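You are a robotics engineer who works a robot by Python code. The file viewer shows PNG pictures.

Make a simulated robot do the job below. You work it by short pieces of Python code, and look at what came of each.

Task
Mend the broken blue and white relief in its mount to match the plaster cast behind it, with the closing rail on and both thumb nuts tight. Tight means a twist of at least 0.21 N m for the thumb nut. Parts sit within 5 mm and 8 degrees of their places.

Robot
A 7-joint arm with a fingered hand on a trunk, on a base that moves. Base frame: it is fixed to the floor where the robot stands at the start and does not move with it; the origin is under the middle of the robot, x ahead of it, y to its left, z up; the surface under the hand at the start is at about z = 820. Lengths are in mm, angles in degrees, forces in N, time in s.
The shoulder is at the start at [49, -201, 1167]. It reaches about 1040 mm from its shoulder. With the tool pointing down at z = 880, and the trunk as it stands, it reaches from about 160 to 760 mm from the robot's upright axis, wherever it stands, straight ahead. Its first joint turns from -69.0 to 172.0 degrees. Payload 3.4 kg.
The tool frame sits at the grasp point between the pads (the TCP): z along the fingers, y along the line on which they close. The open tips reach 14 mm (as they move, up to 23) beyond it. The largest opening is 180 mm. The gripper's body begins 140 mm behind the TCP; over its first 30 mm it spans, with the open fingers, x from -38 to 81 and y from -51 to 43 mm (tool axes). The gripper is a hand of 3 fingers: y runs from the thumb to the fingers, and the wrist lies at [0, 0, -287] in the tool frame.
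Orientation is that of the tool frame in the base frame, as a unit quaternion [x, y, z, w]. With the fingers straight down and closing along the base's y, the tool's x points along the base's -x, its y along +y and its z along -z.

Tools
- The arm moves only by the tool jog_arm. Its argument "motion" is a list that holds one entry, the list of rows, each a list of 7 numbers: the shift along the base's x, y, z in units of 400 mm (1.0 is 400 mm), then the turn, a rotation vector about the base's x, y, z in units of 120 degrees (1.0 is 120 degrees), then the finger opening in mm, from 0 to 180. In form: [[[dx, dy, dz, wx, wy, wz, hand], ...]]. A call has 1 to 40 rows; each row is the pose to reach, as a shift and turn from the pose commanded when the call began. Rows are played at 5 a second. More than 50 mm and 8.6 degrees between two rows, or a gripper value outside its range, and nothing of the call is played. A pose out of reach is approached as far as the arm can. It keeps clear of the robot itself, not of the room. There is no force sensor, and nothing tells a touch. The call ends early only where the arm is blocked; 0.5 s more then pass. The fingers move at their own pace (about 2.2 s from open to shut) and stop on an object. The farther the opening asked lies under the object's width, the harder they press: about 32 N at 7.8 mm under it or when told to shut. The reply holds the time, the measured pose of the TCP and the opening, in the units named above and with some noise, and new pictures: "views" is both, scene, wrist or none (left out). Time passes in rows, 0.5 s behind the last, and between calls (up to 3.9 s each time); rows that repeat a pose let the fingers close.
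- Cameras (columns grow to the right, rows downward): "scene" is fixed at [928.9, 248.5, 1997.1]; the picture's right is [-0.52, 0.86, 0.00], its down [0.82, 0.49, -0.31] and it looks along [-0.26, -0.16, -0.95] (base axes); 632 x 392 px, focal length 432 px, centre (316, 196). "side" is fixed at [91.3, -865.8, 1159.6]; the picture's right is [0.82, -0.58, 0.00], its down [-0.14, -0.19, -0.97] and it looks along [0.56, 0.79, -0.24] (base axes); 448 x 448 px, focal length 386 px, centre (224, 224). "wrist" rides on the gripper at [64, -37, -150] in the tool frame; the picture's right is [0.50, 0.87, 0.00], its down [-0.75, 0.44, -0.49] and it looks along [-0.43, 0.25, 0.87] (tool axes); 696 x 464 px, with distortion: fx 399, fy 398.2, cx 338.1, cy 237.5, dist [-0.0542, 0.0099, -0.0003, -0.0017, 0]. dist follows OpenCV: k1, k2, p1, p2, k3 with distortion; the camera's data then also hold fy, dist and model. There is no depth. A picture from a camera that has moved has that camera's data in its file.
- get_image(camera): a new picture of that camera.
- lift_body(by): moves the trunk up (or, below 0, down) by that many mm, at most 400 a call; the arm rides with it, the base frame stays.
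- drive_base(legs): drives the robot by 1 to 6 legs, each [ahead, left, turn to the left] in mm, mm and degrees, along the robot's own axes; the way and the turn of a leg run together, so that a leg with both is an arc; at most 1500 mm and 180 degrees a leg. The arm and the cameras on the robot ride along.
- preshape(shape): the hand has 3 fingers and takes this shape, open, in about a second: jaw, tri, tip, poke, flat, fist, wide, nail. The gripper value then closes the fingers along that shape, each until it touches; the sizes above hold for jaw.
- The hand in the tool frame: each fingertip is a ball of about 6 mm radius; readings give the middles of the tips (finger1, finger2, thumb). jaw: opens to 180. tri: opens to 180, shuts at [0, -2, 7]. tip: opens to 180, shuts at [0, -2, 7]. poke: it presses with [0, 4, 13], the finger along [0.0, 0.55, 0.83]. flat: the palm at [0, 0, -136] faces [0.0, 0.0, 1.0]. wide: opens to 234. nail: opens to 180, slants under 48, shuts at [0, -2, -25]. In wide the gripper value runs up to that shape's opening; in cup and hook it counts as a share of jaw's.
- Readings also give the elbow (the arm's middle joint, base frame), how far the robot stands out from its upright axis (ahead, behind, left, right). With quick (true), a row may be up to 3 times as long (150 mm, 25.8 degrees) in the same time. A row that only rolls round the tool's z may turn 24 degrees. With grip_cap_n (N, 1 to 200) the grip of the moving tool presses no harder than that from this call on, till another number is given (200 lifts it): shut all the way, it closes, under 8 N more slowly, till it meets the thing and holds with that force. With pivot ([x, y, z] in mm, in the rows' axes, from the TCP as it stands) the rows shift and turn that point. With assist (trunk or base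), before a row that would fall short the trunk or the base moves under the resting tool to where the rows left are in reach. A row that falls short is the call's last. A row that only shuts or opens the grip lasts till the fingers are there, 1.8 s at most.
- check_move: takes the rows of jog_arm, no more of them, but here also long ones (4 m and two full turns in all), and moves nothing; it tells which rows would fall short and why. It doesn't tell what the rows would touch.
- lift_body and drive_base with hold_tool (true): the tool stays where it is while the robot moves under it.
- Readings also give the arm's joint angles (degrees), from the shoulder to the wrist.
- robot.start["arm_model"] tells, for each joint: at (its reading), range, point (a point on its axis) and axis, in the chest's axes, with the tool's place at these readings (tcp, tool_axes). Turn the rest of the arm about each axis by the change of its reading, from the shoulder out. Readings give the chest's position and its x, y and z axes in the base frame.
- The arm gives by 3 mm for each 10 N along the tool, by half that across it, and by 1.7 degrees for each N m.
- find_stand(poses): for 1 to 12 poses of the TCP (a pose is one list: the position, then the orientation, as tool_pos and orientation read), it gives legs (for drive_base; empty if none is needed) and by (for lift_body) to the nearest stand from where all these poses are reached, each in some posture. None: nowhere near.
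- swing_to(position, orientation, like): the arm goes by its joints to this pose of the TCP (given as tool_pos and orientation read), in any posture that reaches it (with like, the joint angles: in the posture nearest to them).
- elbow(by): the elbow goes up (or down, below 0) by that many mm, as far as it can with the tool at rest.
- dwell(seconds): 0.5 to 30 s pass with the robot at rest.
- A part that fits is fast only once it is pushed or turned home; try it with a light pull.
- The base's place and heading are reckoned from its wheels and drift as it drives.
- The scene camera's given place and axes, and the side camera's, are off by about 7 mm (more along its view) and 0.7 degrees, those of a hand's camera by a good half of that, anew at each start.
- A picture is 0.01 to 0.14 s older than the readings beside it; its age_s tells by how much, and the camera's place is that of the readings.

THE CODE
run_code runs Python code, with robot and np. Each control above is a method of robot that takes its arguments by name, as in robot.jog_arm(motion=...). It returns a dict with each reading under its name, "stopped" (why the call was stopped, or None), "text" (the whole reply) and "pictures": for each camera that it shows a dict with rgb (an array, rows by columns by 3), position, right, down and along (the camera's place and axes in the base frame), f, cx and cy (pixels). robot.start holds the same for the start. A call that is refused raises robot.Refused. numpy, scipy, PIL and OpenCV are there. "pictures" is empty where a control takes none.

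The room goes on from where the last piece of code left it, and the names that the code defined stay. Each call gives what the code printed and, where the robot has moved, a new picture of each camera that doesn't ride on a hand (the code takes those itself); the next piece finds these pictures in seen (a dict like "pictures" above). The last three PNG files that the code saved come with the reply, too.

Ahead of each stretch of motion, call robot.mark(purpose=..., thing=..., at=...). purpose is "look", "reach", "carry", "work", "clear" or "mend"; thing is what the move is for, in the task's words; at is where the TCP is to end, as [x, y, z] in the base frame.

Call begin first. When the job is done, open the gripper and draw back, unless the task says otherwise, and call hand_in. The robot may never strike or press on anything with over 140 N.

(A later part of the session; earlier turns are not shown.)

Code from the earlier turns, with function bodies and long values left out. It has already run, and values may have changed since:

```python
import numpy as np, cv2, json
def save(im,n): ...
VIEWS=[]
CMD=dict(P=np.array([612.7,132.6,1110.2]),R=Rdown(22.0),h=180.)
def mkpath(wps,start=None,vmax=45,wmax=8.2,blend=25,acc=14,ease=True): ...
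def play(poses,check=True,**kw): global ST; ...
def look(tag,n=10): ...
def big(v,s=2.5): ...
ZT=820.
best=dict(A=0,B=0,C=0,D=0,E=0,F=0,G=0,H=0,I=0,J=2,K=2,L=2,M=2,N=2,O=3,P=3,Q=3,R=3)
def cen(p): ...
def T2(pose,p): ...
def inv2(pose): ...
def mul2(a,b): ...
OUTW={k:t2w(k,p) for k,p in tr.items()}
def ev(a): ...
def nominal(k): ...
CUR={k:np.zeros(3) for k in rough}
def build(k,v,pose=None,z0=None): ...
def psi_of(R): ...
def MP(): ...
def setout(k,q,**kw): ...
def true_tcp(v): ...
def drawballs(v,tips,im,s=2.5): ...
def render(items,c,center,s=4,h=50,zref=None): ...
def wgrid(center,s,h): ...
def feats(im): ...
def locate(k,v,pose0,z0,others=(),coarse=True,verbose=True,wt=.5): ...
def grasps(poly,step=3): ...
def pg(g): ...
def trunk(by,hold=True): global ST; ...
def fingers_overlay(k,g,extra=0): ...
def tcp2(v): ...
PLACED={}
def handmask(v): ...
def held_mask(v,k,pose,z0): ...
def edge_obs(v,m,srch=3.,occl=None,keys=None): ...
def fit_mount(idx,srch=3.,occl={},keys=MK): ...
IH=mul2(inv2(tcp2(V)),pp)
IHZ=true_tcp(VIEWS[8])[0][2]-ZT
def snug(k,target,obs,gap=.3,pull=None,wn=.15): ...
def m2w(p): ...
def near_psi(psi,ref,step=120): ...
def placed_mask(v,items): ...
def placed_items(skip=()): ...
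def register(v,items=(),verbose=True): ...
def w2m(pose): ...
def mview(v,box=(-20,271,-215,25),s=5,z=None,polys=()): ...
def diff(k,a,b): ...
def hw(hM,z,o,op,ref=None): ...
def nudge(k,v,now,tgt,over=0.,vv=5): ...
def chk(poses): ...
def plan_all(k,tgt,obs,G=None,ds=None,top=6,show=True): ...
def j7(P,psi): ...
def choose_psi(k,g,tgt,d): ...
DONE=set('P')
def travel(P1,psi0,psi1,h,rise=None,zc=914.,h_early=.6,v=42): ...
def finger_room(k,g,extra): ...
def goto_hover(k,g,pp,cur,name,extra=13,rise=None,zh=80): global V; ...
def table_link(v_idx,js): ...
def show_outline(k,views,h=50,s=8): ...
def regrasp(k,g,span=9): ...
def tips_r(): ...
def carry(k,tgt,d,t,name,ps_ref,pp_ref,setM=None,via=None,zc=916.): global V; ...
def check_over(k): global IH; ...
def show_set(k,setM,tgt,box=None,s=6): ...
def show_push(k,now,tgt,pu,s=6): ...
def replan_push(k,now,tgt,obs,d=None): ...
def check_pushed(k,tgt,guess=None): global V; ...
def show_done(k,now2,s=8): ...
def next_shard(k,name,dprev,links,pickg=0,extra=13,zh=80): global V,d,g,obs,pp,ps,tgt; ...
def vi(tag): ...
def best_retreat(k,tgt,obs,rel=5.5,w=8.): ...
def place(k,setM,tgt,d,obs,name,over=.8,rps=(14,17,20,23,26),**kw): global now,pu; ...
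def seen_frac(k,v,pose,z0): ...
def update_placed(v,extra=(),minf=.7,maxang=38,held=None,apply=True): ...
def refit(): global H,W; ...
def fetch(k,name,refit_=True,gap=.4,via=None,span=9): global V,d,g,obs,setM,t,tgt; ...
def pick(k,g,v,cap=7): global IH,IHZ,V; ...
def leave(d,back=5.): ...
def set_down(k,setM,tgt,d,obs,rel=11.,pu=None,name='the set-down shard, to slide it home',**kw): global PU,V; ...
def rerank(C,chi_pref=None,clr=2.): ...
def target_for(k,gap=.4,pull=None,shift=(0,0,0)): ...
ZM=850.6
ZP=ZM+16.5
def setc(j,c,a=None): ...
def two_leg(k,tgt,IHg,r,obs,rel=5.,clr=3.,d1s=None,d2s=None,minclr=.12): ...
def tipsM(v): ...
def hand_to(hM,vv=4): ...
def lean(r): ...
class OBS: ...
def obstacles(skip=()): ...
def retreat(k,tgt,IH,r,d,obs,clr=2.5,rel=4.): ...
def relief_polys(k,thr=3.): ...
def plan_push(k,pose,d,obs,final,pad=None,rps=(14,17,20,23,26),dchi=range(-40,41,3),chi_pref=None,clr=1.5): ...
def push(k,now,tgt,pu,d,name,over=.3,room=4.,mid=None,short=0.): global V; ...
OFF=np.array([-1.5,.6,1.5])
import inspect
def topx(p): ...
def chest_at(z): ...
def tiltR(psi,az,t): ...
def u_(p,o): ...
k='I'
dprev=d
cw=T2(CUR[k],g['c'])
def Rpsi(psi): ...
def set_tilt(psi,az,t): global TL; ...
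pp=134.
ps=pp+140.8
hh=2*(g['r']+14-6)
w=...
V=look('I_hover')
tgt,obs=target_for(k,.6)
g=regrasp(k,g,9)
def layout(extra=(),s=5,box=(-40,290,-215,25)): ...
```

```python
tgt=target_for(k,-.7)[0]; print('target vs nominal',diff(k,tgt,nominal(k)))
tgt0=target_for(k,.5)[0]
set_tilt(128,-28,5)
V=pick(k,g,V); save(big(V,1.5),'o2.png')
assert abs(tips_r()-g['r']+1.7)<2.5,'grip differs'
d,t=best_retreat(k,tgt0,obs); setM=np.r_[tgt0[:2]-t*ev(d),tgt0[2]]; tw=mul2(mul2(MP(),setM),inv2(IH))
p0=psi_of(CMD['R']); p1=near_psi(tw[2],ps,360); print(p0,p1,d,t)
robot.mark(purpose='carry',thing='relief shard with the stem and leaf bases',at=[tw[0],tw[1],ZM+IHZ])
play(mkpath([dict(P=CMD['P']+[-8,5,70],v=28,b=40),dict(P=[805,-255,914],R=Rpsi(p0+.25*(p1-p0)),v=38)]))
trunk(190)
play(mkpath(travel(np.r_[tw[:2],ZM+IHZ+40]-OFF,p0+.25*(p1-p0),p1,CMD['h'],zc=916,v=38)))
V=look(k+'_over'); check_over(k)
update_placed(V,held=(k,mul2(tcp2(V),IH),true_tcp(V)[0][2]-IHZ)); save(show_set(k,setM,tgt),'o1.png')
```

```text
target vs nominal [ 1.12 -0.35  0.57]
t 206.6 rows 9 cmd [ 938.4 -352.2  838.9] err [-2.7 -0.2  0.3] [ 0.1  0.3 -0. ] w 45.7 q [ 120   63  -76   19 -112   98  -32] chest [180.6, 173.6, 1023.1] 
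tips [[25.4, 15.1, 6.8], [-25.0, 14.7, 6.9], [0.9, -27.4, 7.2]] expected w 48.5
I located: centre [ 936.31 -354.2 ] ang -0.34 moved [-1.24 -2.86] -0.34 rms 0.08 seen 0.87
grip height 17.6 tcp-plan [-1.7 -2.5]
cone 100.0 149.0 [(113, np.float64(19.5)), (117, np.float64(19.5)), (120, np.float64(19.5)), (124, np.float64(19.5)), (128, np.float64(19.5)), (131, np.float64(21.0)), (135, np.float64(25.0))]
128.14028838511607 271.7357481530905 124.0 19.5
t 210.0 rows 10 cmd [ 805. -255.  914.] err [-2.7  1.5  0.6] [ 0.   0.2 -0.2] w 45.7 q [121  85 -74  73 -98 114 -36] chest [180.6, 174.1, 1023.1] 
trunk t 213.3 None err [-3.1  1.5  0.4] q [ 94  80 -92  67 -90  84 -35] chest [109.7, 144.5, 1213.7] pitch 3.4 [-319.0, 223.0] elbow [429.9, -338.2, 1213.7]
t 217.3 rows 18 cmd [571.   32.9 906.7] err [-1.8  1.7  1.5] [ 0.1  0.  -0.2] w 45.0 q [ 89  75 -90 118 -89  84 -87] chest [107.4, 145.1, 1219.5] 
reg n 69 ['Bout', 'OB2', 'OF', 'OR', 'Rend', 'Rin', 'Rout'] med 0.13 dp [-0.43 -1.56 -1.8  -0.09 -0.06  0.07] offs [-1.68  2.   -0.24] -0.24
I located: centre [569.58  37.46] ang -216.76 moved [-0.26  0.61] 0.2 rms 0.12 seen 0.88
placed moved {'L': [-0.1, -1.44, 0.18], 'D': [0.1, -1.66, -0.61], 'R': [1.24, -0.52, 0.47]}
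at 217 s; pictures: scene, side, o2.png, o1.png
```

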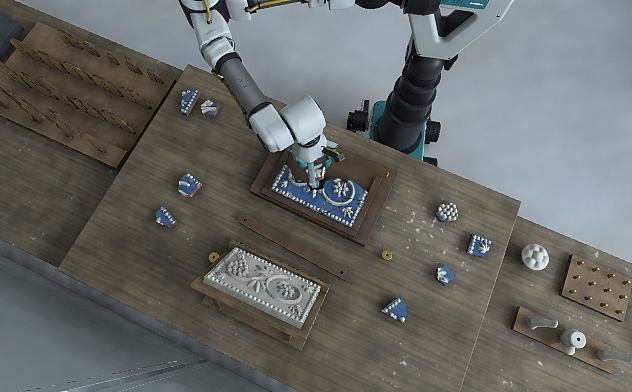

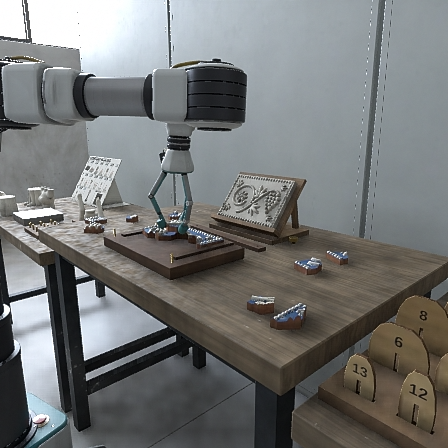

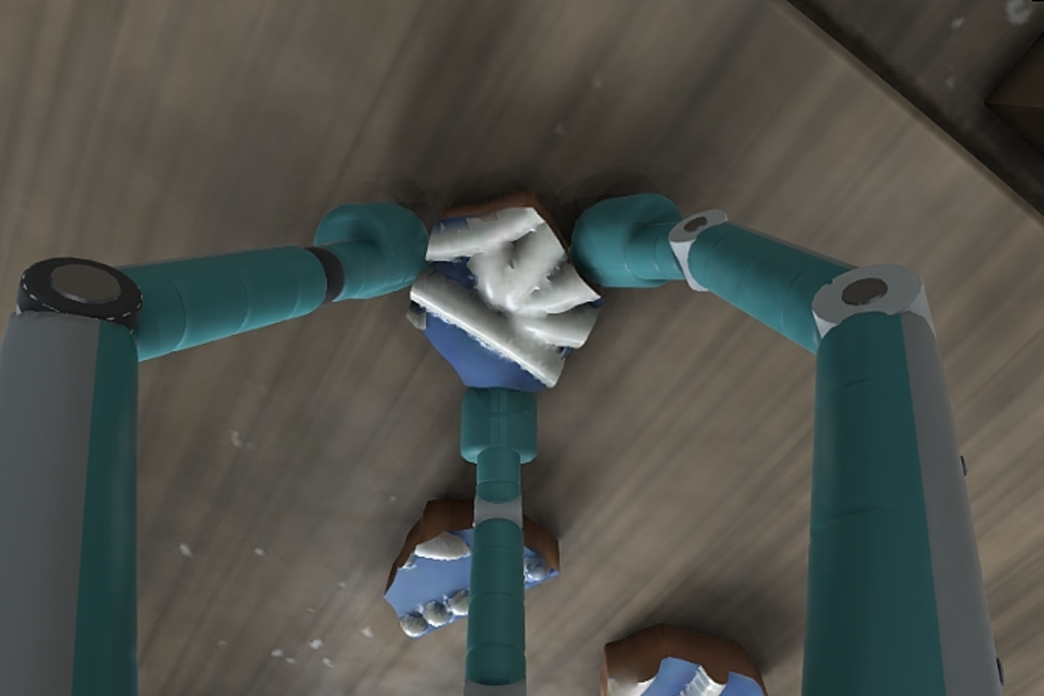

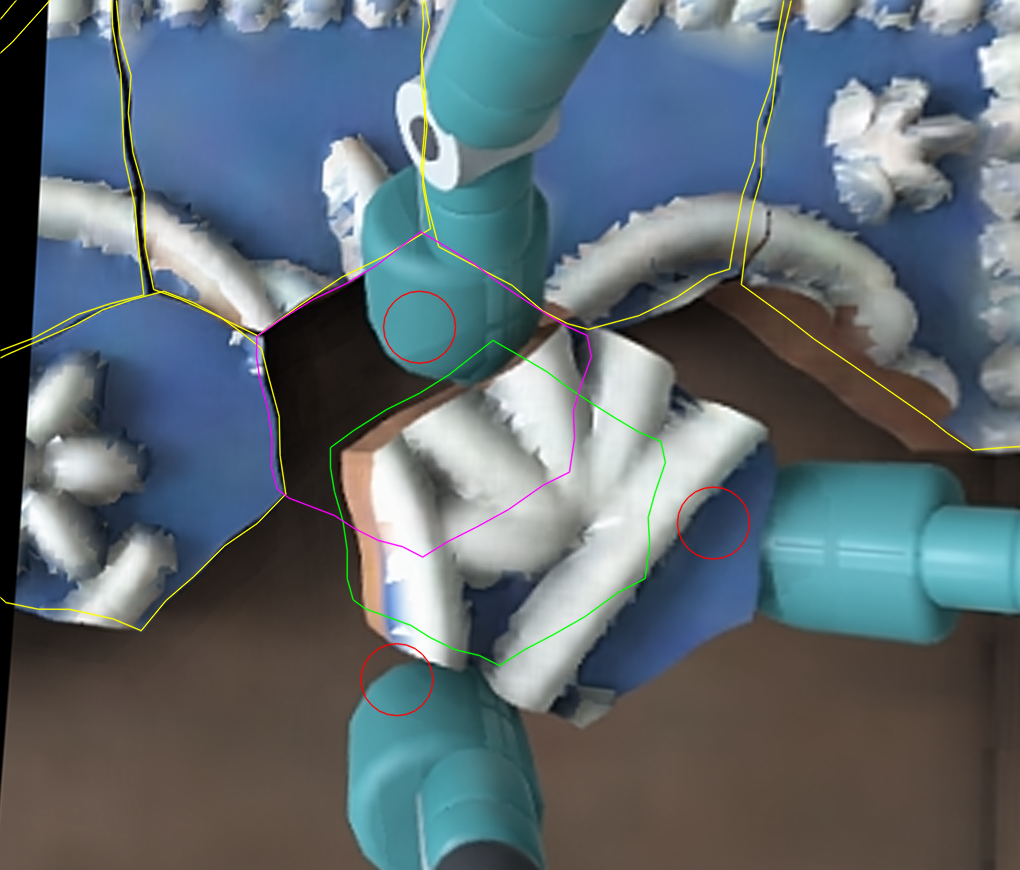

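```python
src=inspect.getsource(set_down).replace("global V,PU","global V,PU,TL").replace("    play(path)\n","    play(path); TL=Rot.identity()\n")
exec(src); SRC={'set_down':src}
obs=obstacles(); tgt0=target_for(k,.5)[0]; d,t=best_retreat(k,tgt0,obs); setM=np.r_[tgt0[:2]-(t+.5)*ev(d),tgt0[2]]
tgt=snug(k,nominal(k)+[.8,-.8,0],obs,-2.,wn=.6); print('target vs nominal',diff(k,tgt,nominal(k)),'set',diff(k,setM,tgt))
dv=diff(k,tgt,setM); d=np.degrees(np.arctan2(dv[1],dv[0])); print(d)
now2,d=place(k,setM,tgt,d,obs,'slide the shard with the stem and leaf bases home',over=.3,rel=10.)
update_placed(V,extra=[(k,mul2(MP(),now2),ZM)])
```

```text
cone 100.0 148.0 [(113, np.float64(20.0)), (116, np.float64(20.0)), (120, np.float64(20.0)), (123, np.float64(20.0)), (126, np.float64(20.0)), (130, np.float64(20.5)), (133, np.float64(24.0))]
target vs nominal [ 1.08 -0.68  0.01] set [ 14.26 -19.48   2.38]
126.20535336783253
push {'hc': [179.7, -122.7], 'chi': 125.2, 'rp': 26, 'worst': 7.4, 'inc': 55.7, 'bend': 0, 'lat': [17.4, -18.4], 'cl': 6.400000095367432, 'lean': -0.0, 'cost': 1.2}
t 219.5 rows 7 cmd [569.9  28.9 868.1] err [-0.6 -0.   0.3] [ 0.1 -0.  -0.2] w 54.7 q [ 85  75 -92 117 -92  80 -90] chest [107.3, 145.1, 1219.5] 
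t 222.3 rows 12 cmd [540.1   4.3 904.8] err [-2.1  1.8  1.2] [0.2 0.  0. ] w 41.5 q [ 85  78 -86 124 -94  88 -32] chest [105.4, 142.9, 1225.7] 
tips r [26.6 26.6 25.8]
reg n 47 ['Bout', 'OF', 'OR', 'Rend', 'Rin', 'Rout'] med 0.09 dp [ 0.08  0.14  0.24 -0.11  0.   -0.05] offs [-0.57  2.93  2.3 ] 0.09
I located: centre [570.01  33.46] ang -216.72 moved [ 1.54 -0.06] -1.04 rms 0.092 seen 1.0
vs plan [ 0.2   1.53 -1.04] seen 1.0
to go [-14.45  17.95  -1.34]
d 128.8 {'hc': [179.1, -121.6], 'chi': 124.2, 'rp': 26, 'worst': 9.8, 'inc': 53.0, 'bend': 0, 'lat': [18.8, -17.1], 'cl': 6.400000095367432, 'lean': 0.1, 'cost': -3.8}
start back 129 8.5 room 4.2
t 224.6 rows 9 cmd [560.7  24.9 864.8] err [-1.6  1.9  0.1] [0.2 0.2 0. ] w 41.4 q [ 80  73 -87 120 -98  84 -29] chest [105.4, 142.9, 1225.7] 
reg n 43 ['Bout', 'OF', 'OR', 'Rend', 'Rin', 'Rout'] med 0.14 dp [ 1.03  0.39  0.31  0.01 -0.02  0.01] offs [-1.5   2.36  1.38] 0.09
I located: centre [584.18  48.96] ang -213.63 moved [-2.38 -0.52] 4.43 rms 0.09 seen 0.88
to go [-0.3   2.42 -4.43] gap -2.74 tips r [27.6 26.6 25.8]
placed moved {'J': [-0.05, 0.13, 0.46], 'R': [-2.46, 0.21, 1.05]}
at 225 s; pictures: scene, side, o2.png, o1.png
```

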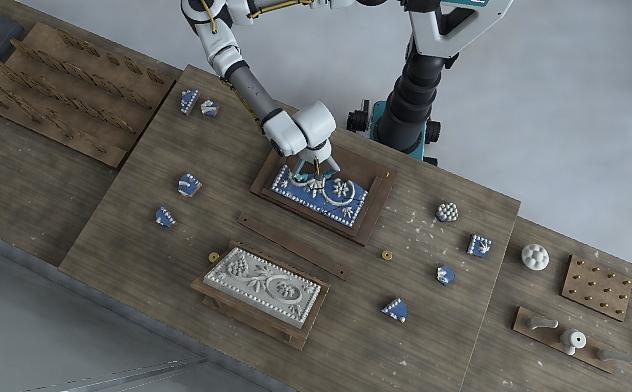

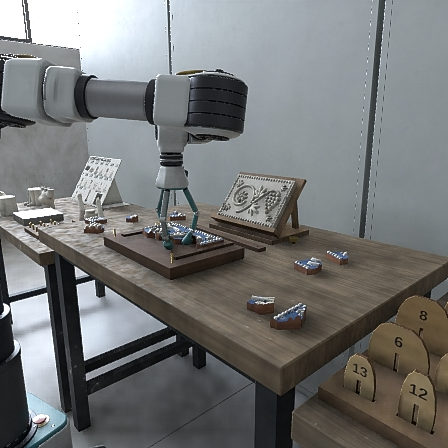

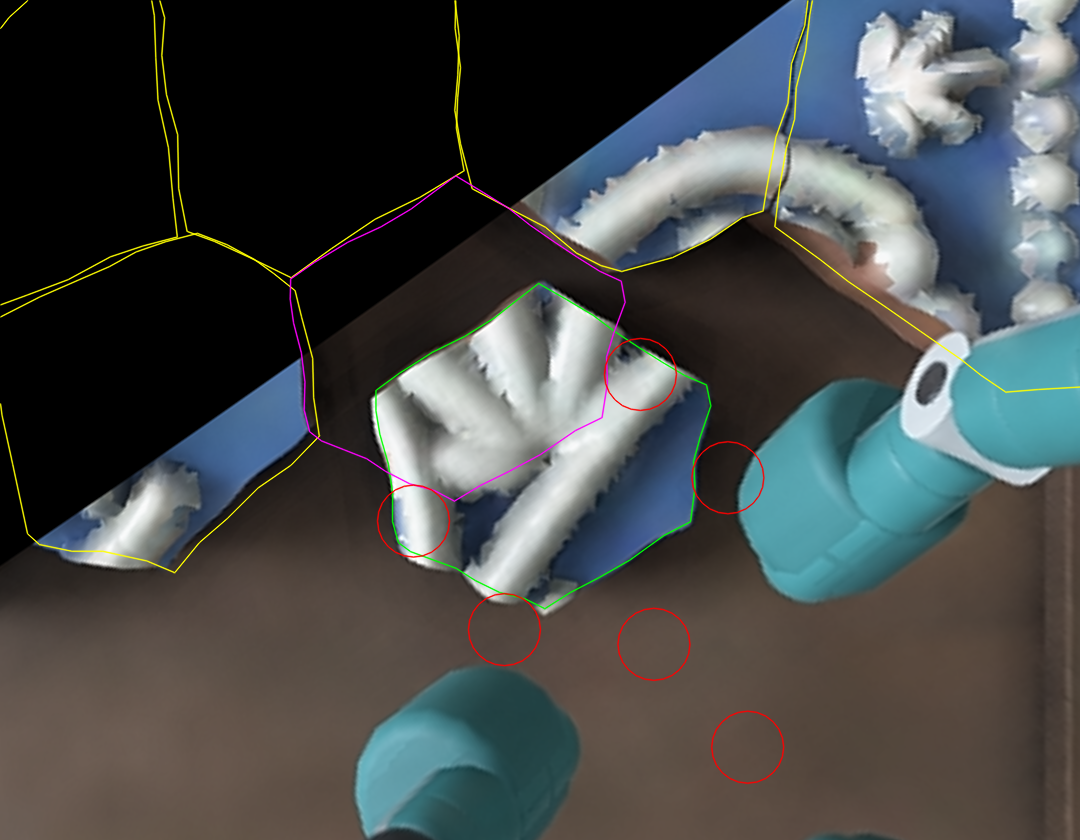

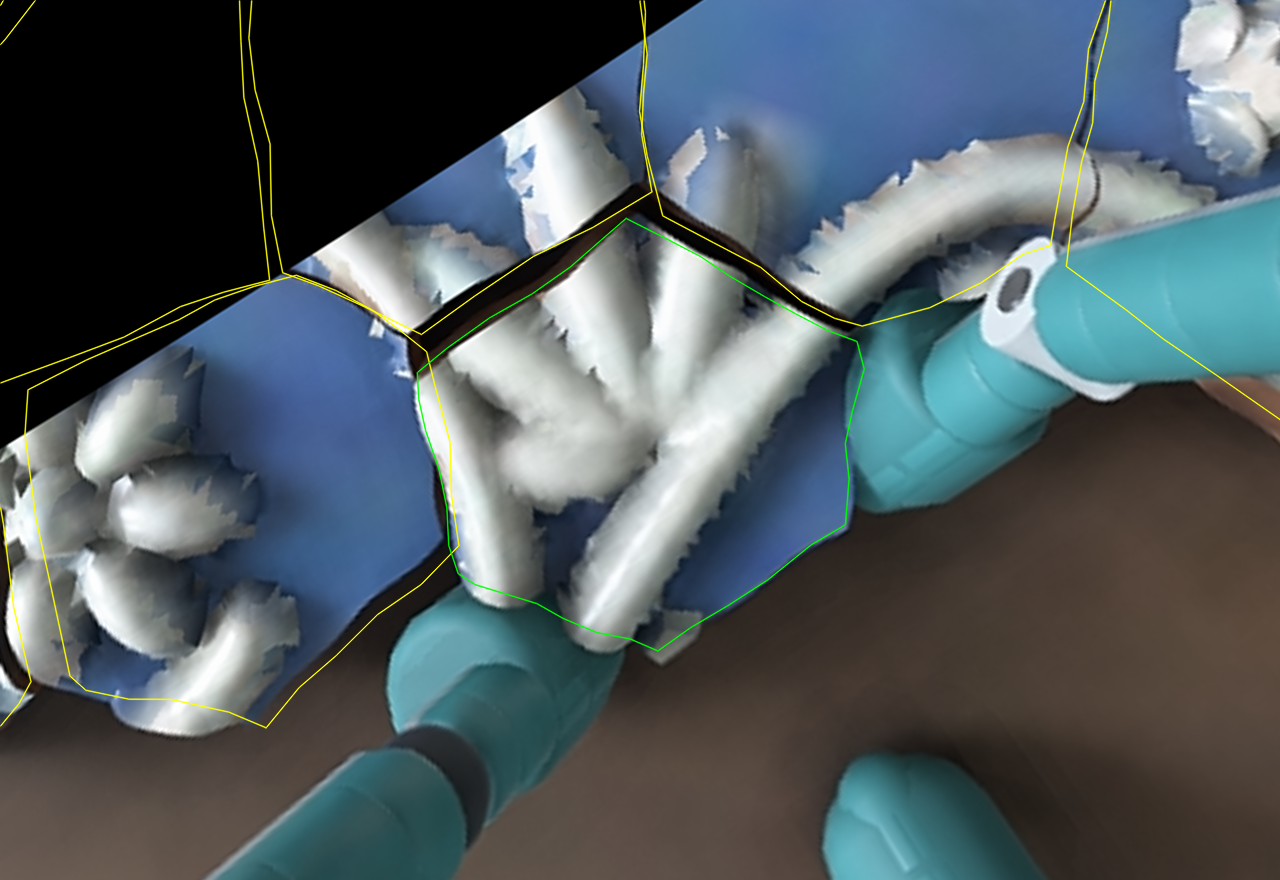

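```python
robot.mark(purpose='work',thing='slide the shard with the stem and leaf bases home',at=[CMD['P'][0]+4,CMD['P'][1],ZP])
play(nudge(k,V,now2,tgt,over=.8,vv=4))
now2=check_pushed(k,tgt); update_placed(V,extra=[(k,mul2(MP(),now2),ZM)]); save(show_done(k,now2),'o1.png')
```

```text
t 226.4 rows 7 cmd [562.3  27.6 864.8] err [-1.8  0.1 -0.2] [-0.   0.3  0. ] w 41.8 q [ 80  72 -87 119 -98  84 -25] chest [105.5, 143.0, 1225.7] 
reg n 41 ['OF', 'OR', 'Rend', 'Rin', 'Rout'] med 0.14 dp [-0.56 -0.39  0.7  -0.03  0.01 -0.03] offs [-1.61  2.04  0.91] -0.08
I located: centre [587.25  50.67] ang -215.58 moved [0.68 1.19] 2.49 rms 0.078 seen 0.88
to go [ 1.12 -0.79 -2.49] gap -1.99 tips r [27.7 26.6 26.2]
placed moved {'J': [0.14, -0.47, -0.25], 'R': [-0.4, -0.34, 0.98]}
at 226 s; pictures: scene, side, o1.png
```

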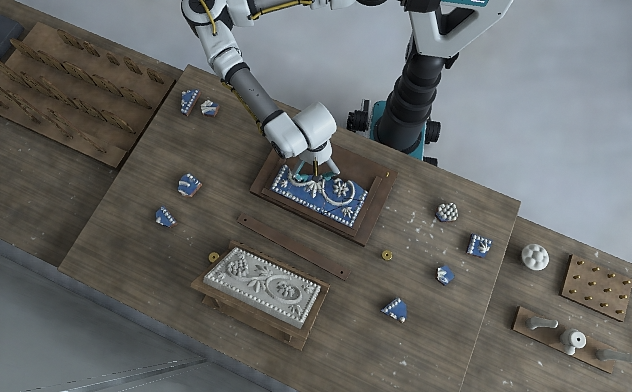

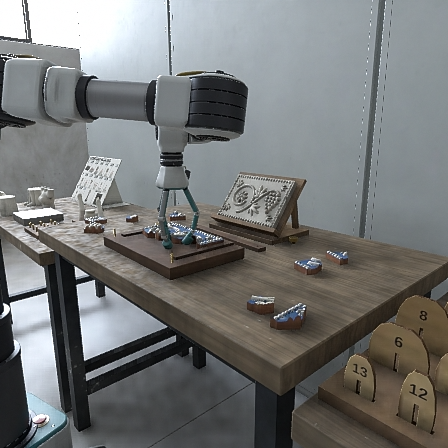

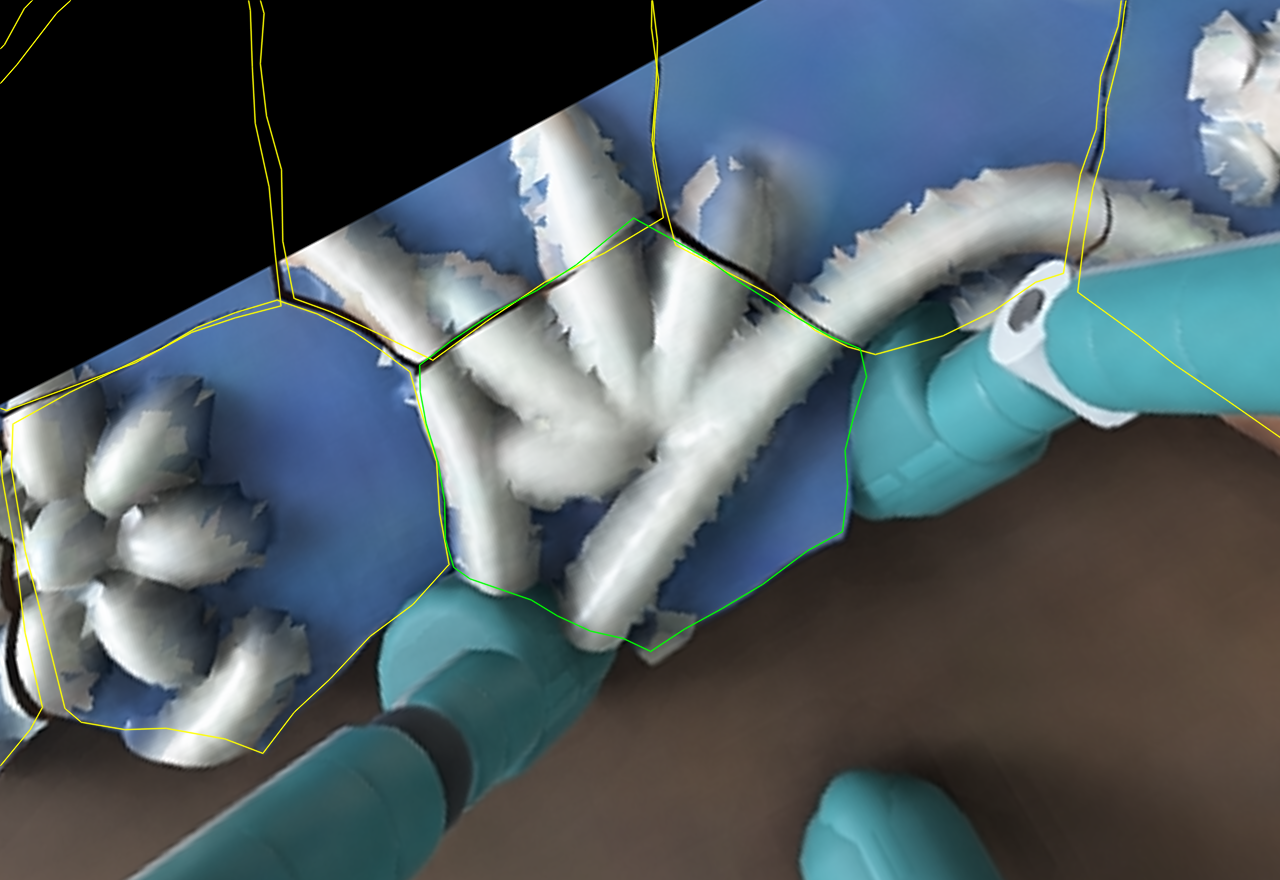

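```python
PLACED[k]=now2; DONE.add(k)
k='K'; next_shard(k,'relief shard with the top of the grapes',d,(1,2,3,vi('N_hover'),vi('J_hover')))
save(show_outline(k,[V,VIEWS[best[k]]],h=45),'o1.png'); save(big(V,2),'o2.png')
```

```text
K cone 79.0 112.0 centre 95.0
   32.0 t 29.5 d 95 {'psi': 90.0, 'c': [467.2, 409.5], 'r': 32.5, 'ang': 15.0, 'worst': 15.0, 'bend': 14.0, 'off': 3.9, 'cost': 20.2}
   32.5 t 30.0 d 95 {'psi': 88.0, 'c': [467.1, 409.2], 'r': 32.7, 'ang': 17.0, 'worst': 17.0, 'bend': 4.2, 'off': 3.6, 'cost': 20.5}
   33.9 t 30.0 d 95 {'psi': 92.0, 'c': [467.2, 409.6], 'r': 32.4, 'ang': 13.0, 'worst': 17.4, 'bend': 24.1, 'off': 3.9, 'cost': 21.9}
   36.3 t 31.5 d 95 {'psi': 86.0, 'c': [467.0, 409.0], 'r': 32.8, 'ang': 19.0, 'worst': 19.0, 'bend': 13.0, 'off': 3.5, 'cost': 23.7}
yaw options [(np.float64(232.0), np.float64(90.0), np.float64(197.0), np.float64(214.0)), (np.float64(406.0), np.float64(330.0), np.float64(77.0), np.float64(214.0))] j7=0 at 221 181
room [37.1 12.4]
t 231.4 rows 21 cmd [468.7 408.9 900. ] err [-2.3  1.8  2.2] [ 0.1 -0.1  0. ] w 78.1 q [ 84  12 -85  91 -98  94 131] chest [106.3, 149.1, 1226.4] 
tips r [45.  45.8 46.5]
table matches 102 dp [-0.5  -0.55  0.74  0.01  0.04  0.04] offs [-2.47  2.71  2.64]
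K located: centre [464.33 407.06] ang 0.34 moved [ 0.29 -0.18] 0.34 rms 0.154 seen 1.0
at 231 s; pictures: scene, side, o1.png, o2.png
```

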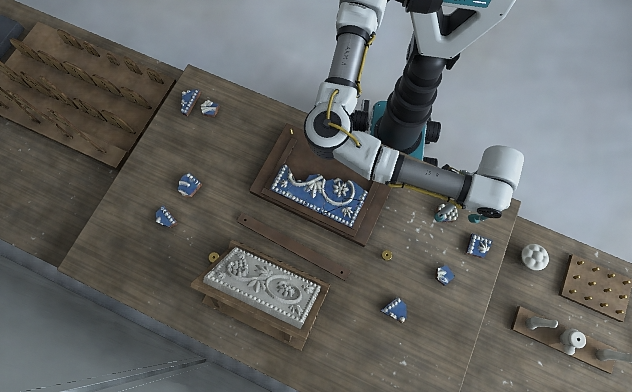

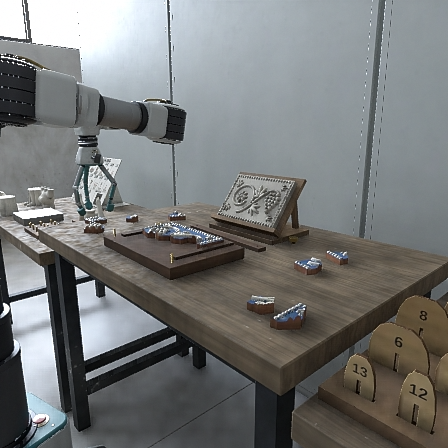

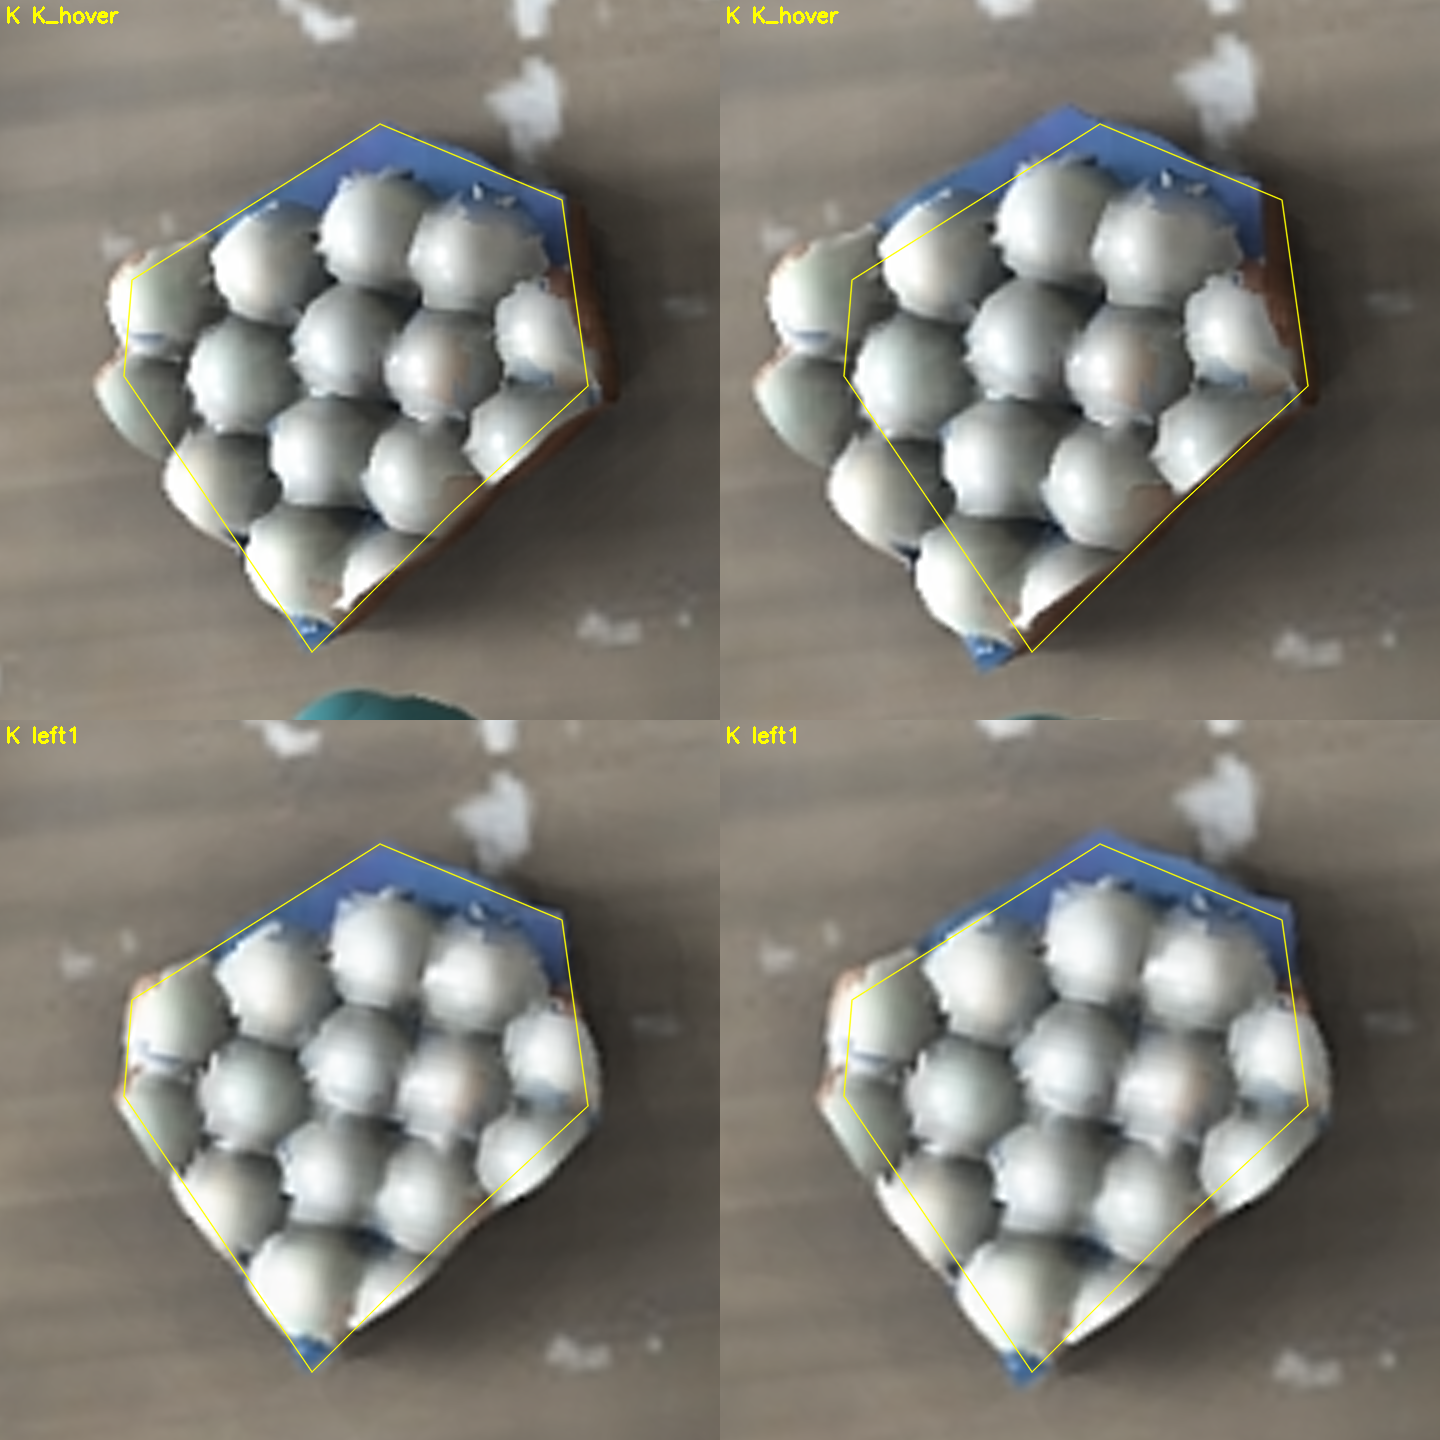

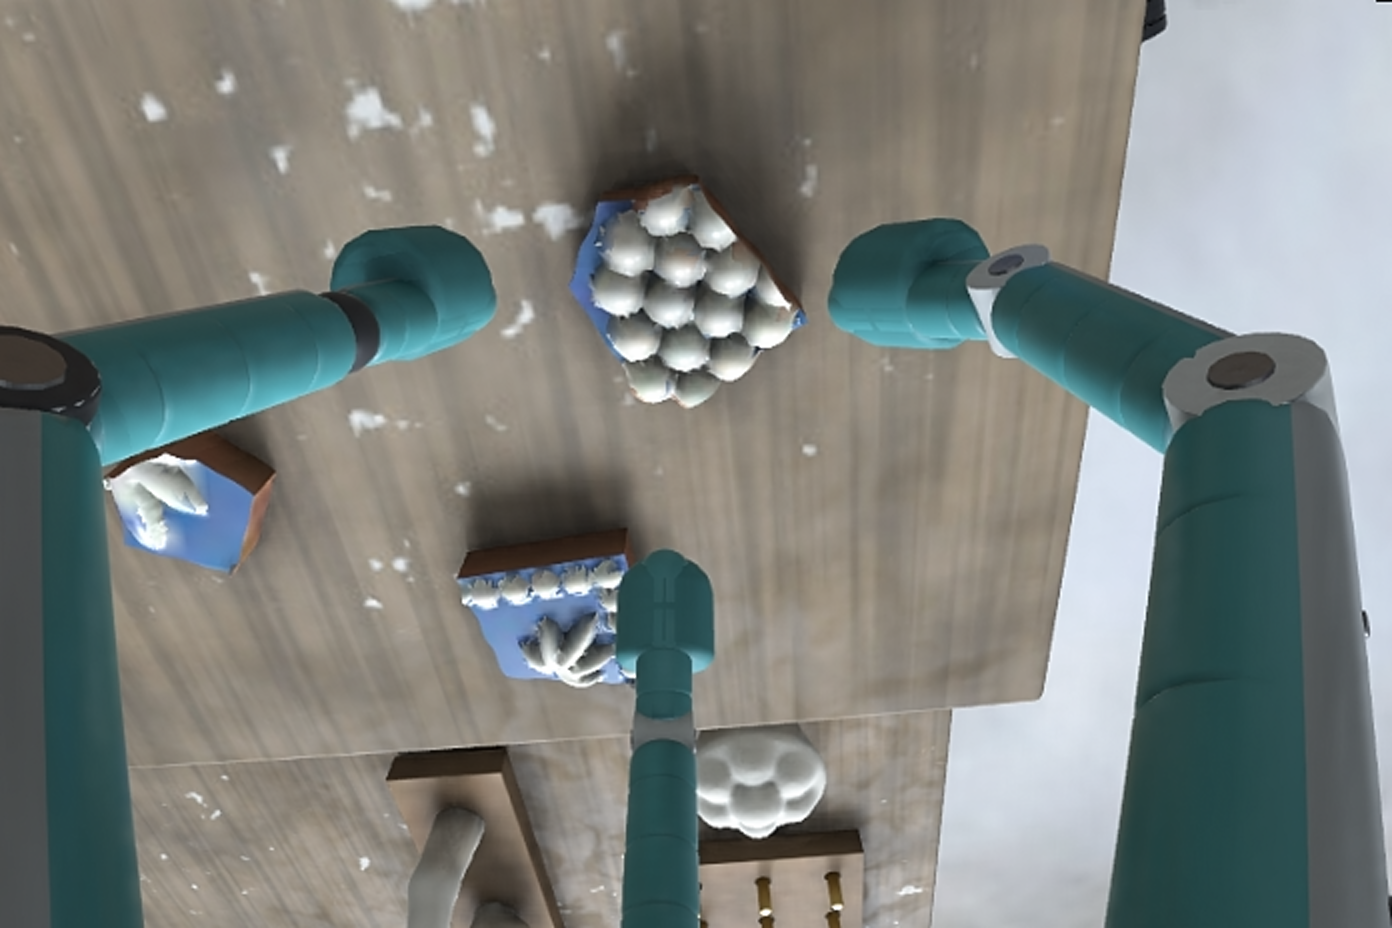

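```python
setout('K',[(380,120),(345,143),(310,170),(260,195),(215,228),(190,250),(140,268),(130,300),(130,340),(122,375),(150,420),(175,455),(200,495),(238,545),(252,570),(285,620),(308,651),(350,618),(400,572),(440,535),(480,495),(520,465),(560,428),(597,402),(594,360),(578,310),(565,250),(563,195),(535,187),(500,172),(460,147),(420,133)],h=45)
fetch(k,'relief shard with the top of the grapes',gap=.3)
```

```text
W,H 248.03090276026688 168.76616157527718 median abs 0.23722981963856227 rms 0.5663848499562331 mean 0.005098208908873711
target vs nominal [ 0.9  -0.34  0.55]
grasp {'psi': 90.0, 'c': [467.1, 408.7], 'r': 33.1, 'ang': 14.9, 'worst': 15.0, 'bend': 14.6, 'off': 3.8, 'cost': 20.2}
room [37.9 12. ]
t 234.0 rows 8 cmd [469.5 406.  835.7] err [-3.2  0.7  2.5] [ 0.   0.  -0.3] w 51.7 q [  80   12  -88   90 -103   89  130] chest [106.4, 149.1, 1226.4] 
tips [[26.6, 16.0, 7.6], [-27.3, 16.2, 7.1], [0.1, -30.5, 7.1]] expected w 54.2
K located: centre [464.94 407.56] ang -0.4 moved [1.18 0.77] -0.4 rms 0.149 seen 0.89
grip height 17.0 tcp-plan [ 0.7 -0.1]
cone 83.0 112.0 [(91, np.float64(29.5)), (93, np.float64(30.5)), (95, np.float64(31.5)), (97, np.float64(32.5)), (99, np.float64(33.5)), (101, np.float64(34.5)), (103, np.float64(35.0))]
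t 238.8 rows 21 cmd [549.4 -10.6 906.1] err [-2.8  0.4  0.2] [ 0.1 -0.  -0.3] w 51.8 q [ 81  80 -82 123 -94  88 -13] chest [104.3, 143.4, 1227.8] 
reg n 42 ['OF', 'OR', 'Rend', 'Rout'] med 0.06 dp [ 0.62  0.67 -0.16 -0.02 -0.01  0.03] offs [-1.66  1.91  1.61] -0.19
K located: centre [549.64 -10.99] ang -252.26 moved [ 0.02 -0.03] -0.22 rms 0.098 seen 0.89
placed moved {'R': [-0.41, 0.08, 0.07], 'I': [-0.15, 0.3, -0.9]}
at 239 s; pictures: scene, side, o2.png, o1.png
```

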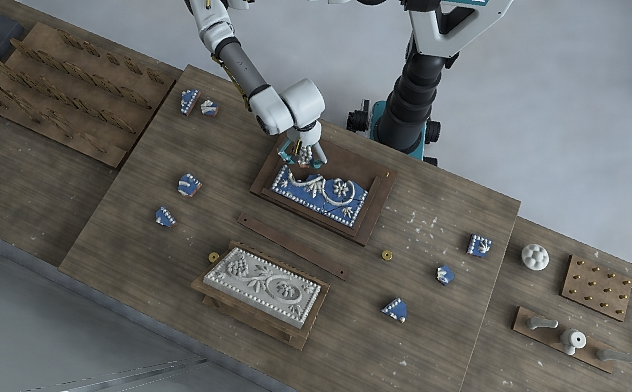

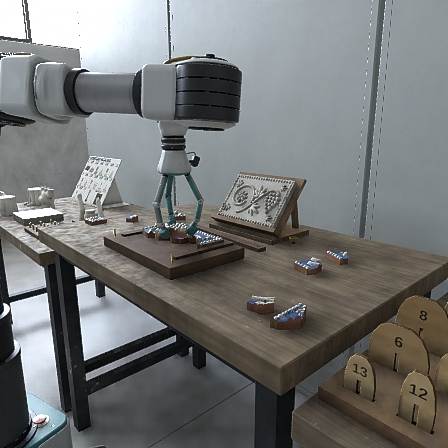

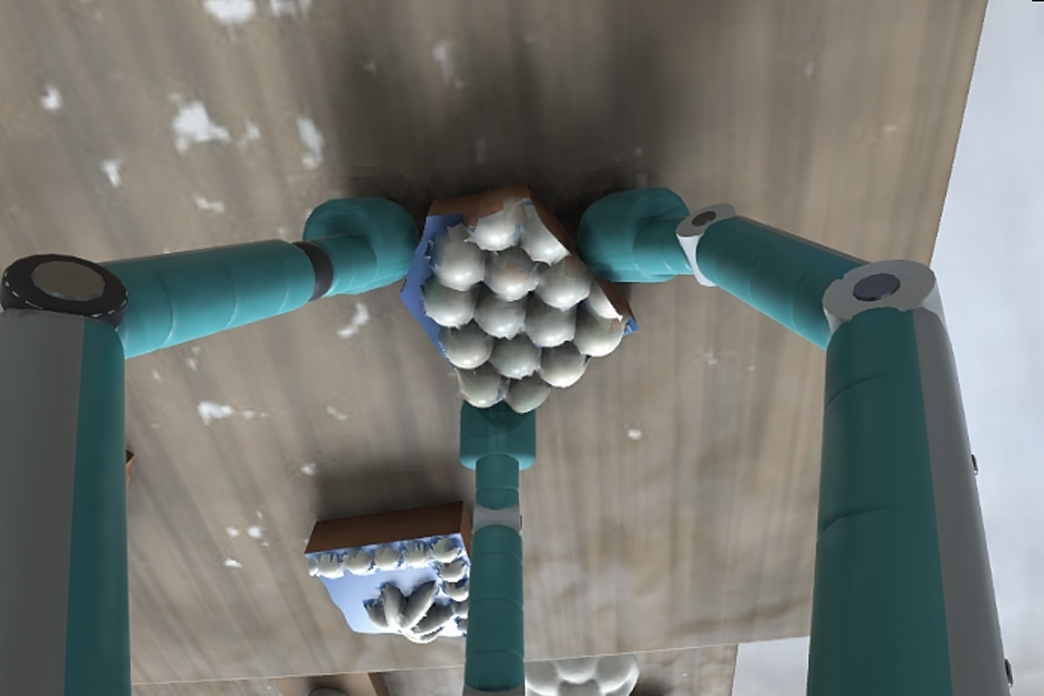

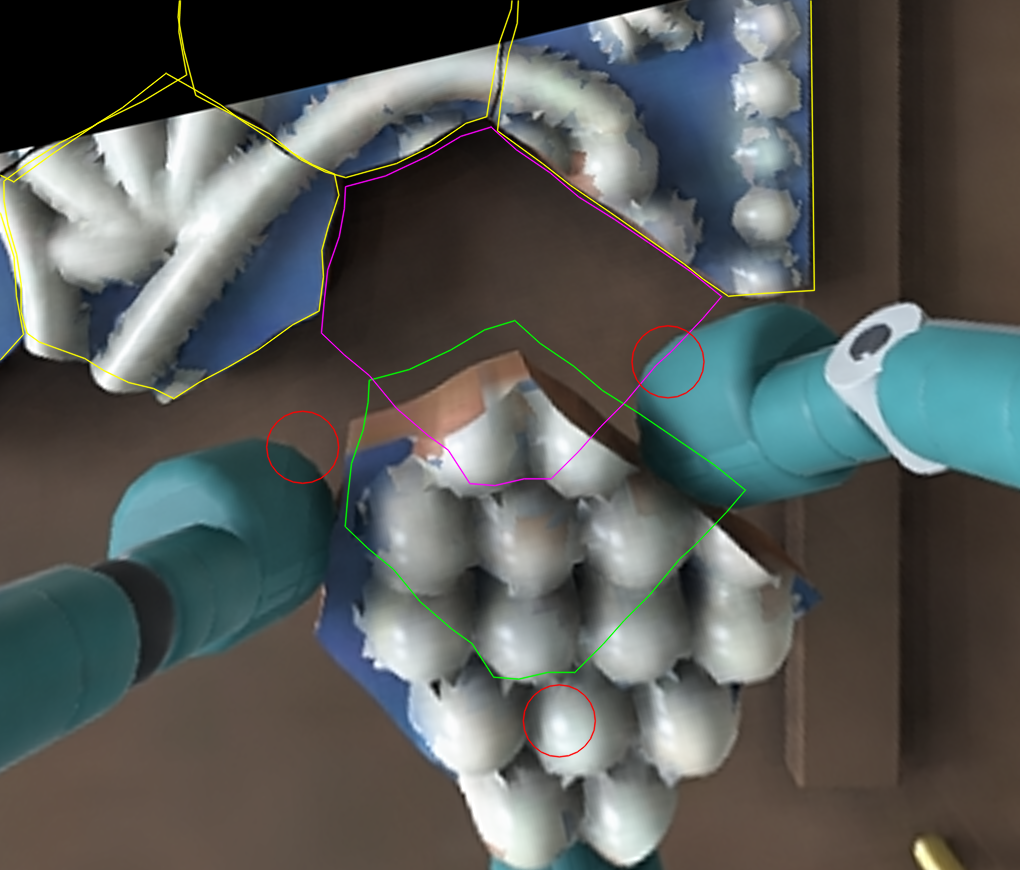

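```python
now2,d=place(k,setM,tgt,d,obs,'slide the shard with the top of the grapes home',over=.6,rel=9.5)
update_placed(V,extra=[(k,mul2(MP(),now2),ZM)])
```

```text
push {'hc': [204.1, -152.9], 'chi': 90.0, 'rp': 23, 'worst': 6.0, 'inc': 47.5, 'bend': 0, 'lat': [17.2, -14.8], 'cl': 13.100000381469727, 'lean': 0.1, 'cost': -9.2}
t 241.4 rows 7 cmd [549.5 -11.9 865.7] err [-1.1  1.4  0.7] [ 0.   0.1 -0.2] w 61.3 q [ 77  80 -84 122 -98  84 -14] chest [104.2, 143.5, 1227.8] 
t 243.4 rows 7 cmd [510.9 -19.9 903. ] err [-2.6  0.3  1.8] [ 0.2 -0.2 -0.1] w 34.1 q [ 78  84 -80 130 -95  87   2] chest [104.0, 143.4, 1227.8] 
tips r [22.6 21.1 23. ]
reg n 34 ['OF', 'OR', 'Rin', 'Rout'] med 0.16 dp [ 0.51  0.54  0.83 -0.05 -0.03  0.04] offs [-1.01  1.54  2.32] -0.11
K located: centre [550.42 -11.45] ang -252.08 moved [0.63 0.81] -0.23 rms 0.106 seen 1.0
vs plan [-0.75  0.7  -0.23] seen 1.0
to go [-3.21 31.56  0.23]
d 95.8 {'hc': [203.6, -152.1], 'chi': 91.0, 'rp': 23, 'worst': 6.1, 'inc': 46.0, 'bend': 0, 'lat': [16.5, -15.5], 'cl': 13.600000381469727, 'lean': 0.0, 'cost': -10.6}
start back 96 6.5 room 4.3
t 246.1 rows 10 cmd [548.6 -11.7 864.8] err [-1.3  1.3  0.1] [-0.1  0.  -0.2] w 34.3 q [ 75  79 -83 122 -99  83  -1] chest [105.4, 142.5, 1232.1] 
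reg n 35 ['OF', 'OR', 'Rin', 'Rout'] med 0.13 dp [ 0.7  -0.06  0.1   0.03 -0.05  0.04] offs [-1.42  1.73  0.88] -0.4
K located: centre [581.55  -4.33] ang -248.93 moved [-0.01  1.07] 2.92 rms 0.094 seen 0.87
to go [ 1.06 -0.09 -2.92] gap -0.84 tips r [23.3 22.5 23. ]
placed moved {'I': [0.11, -0.12, -0.01]}
at 246 s; pictures: scene, side, o2.png, o1.png
```

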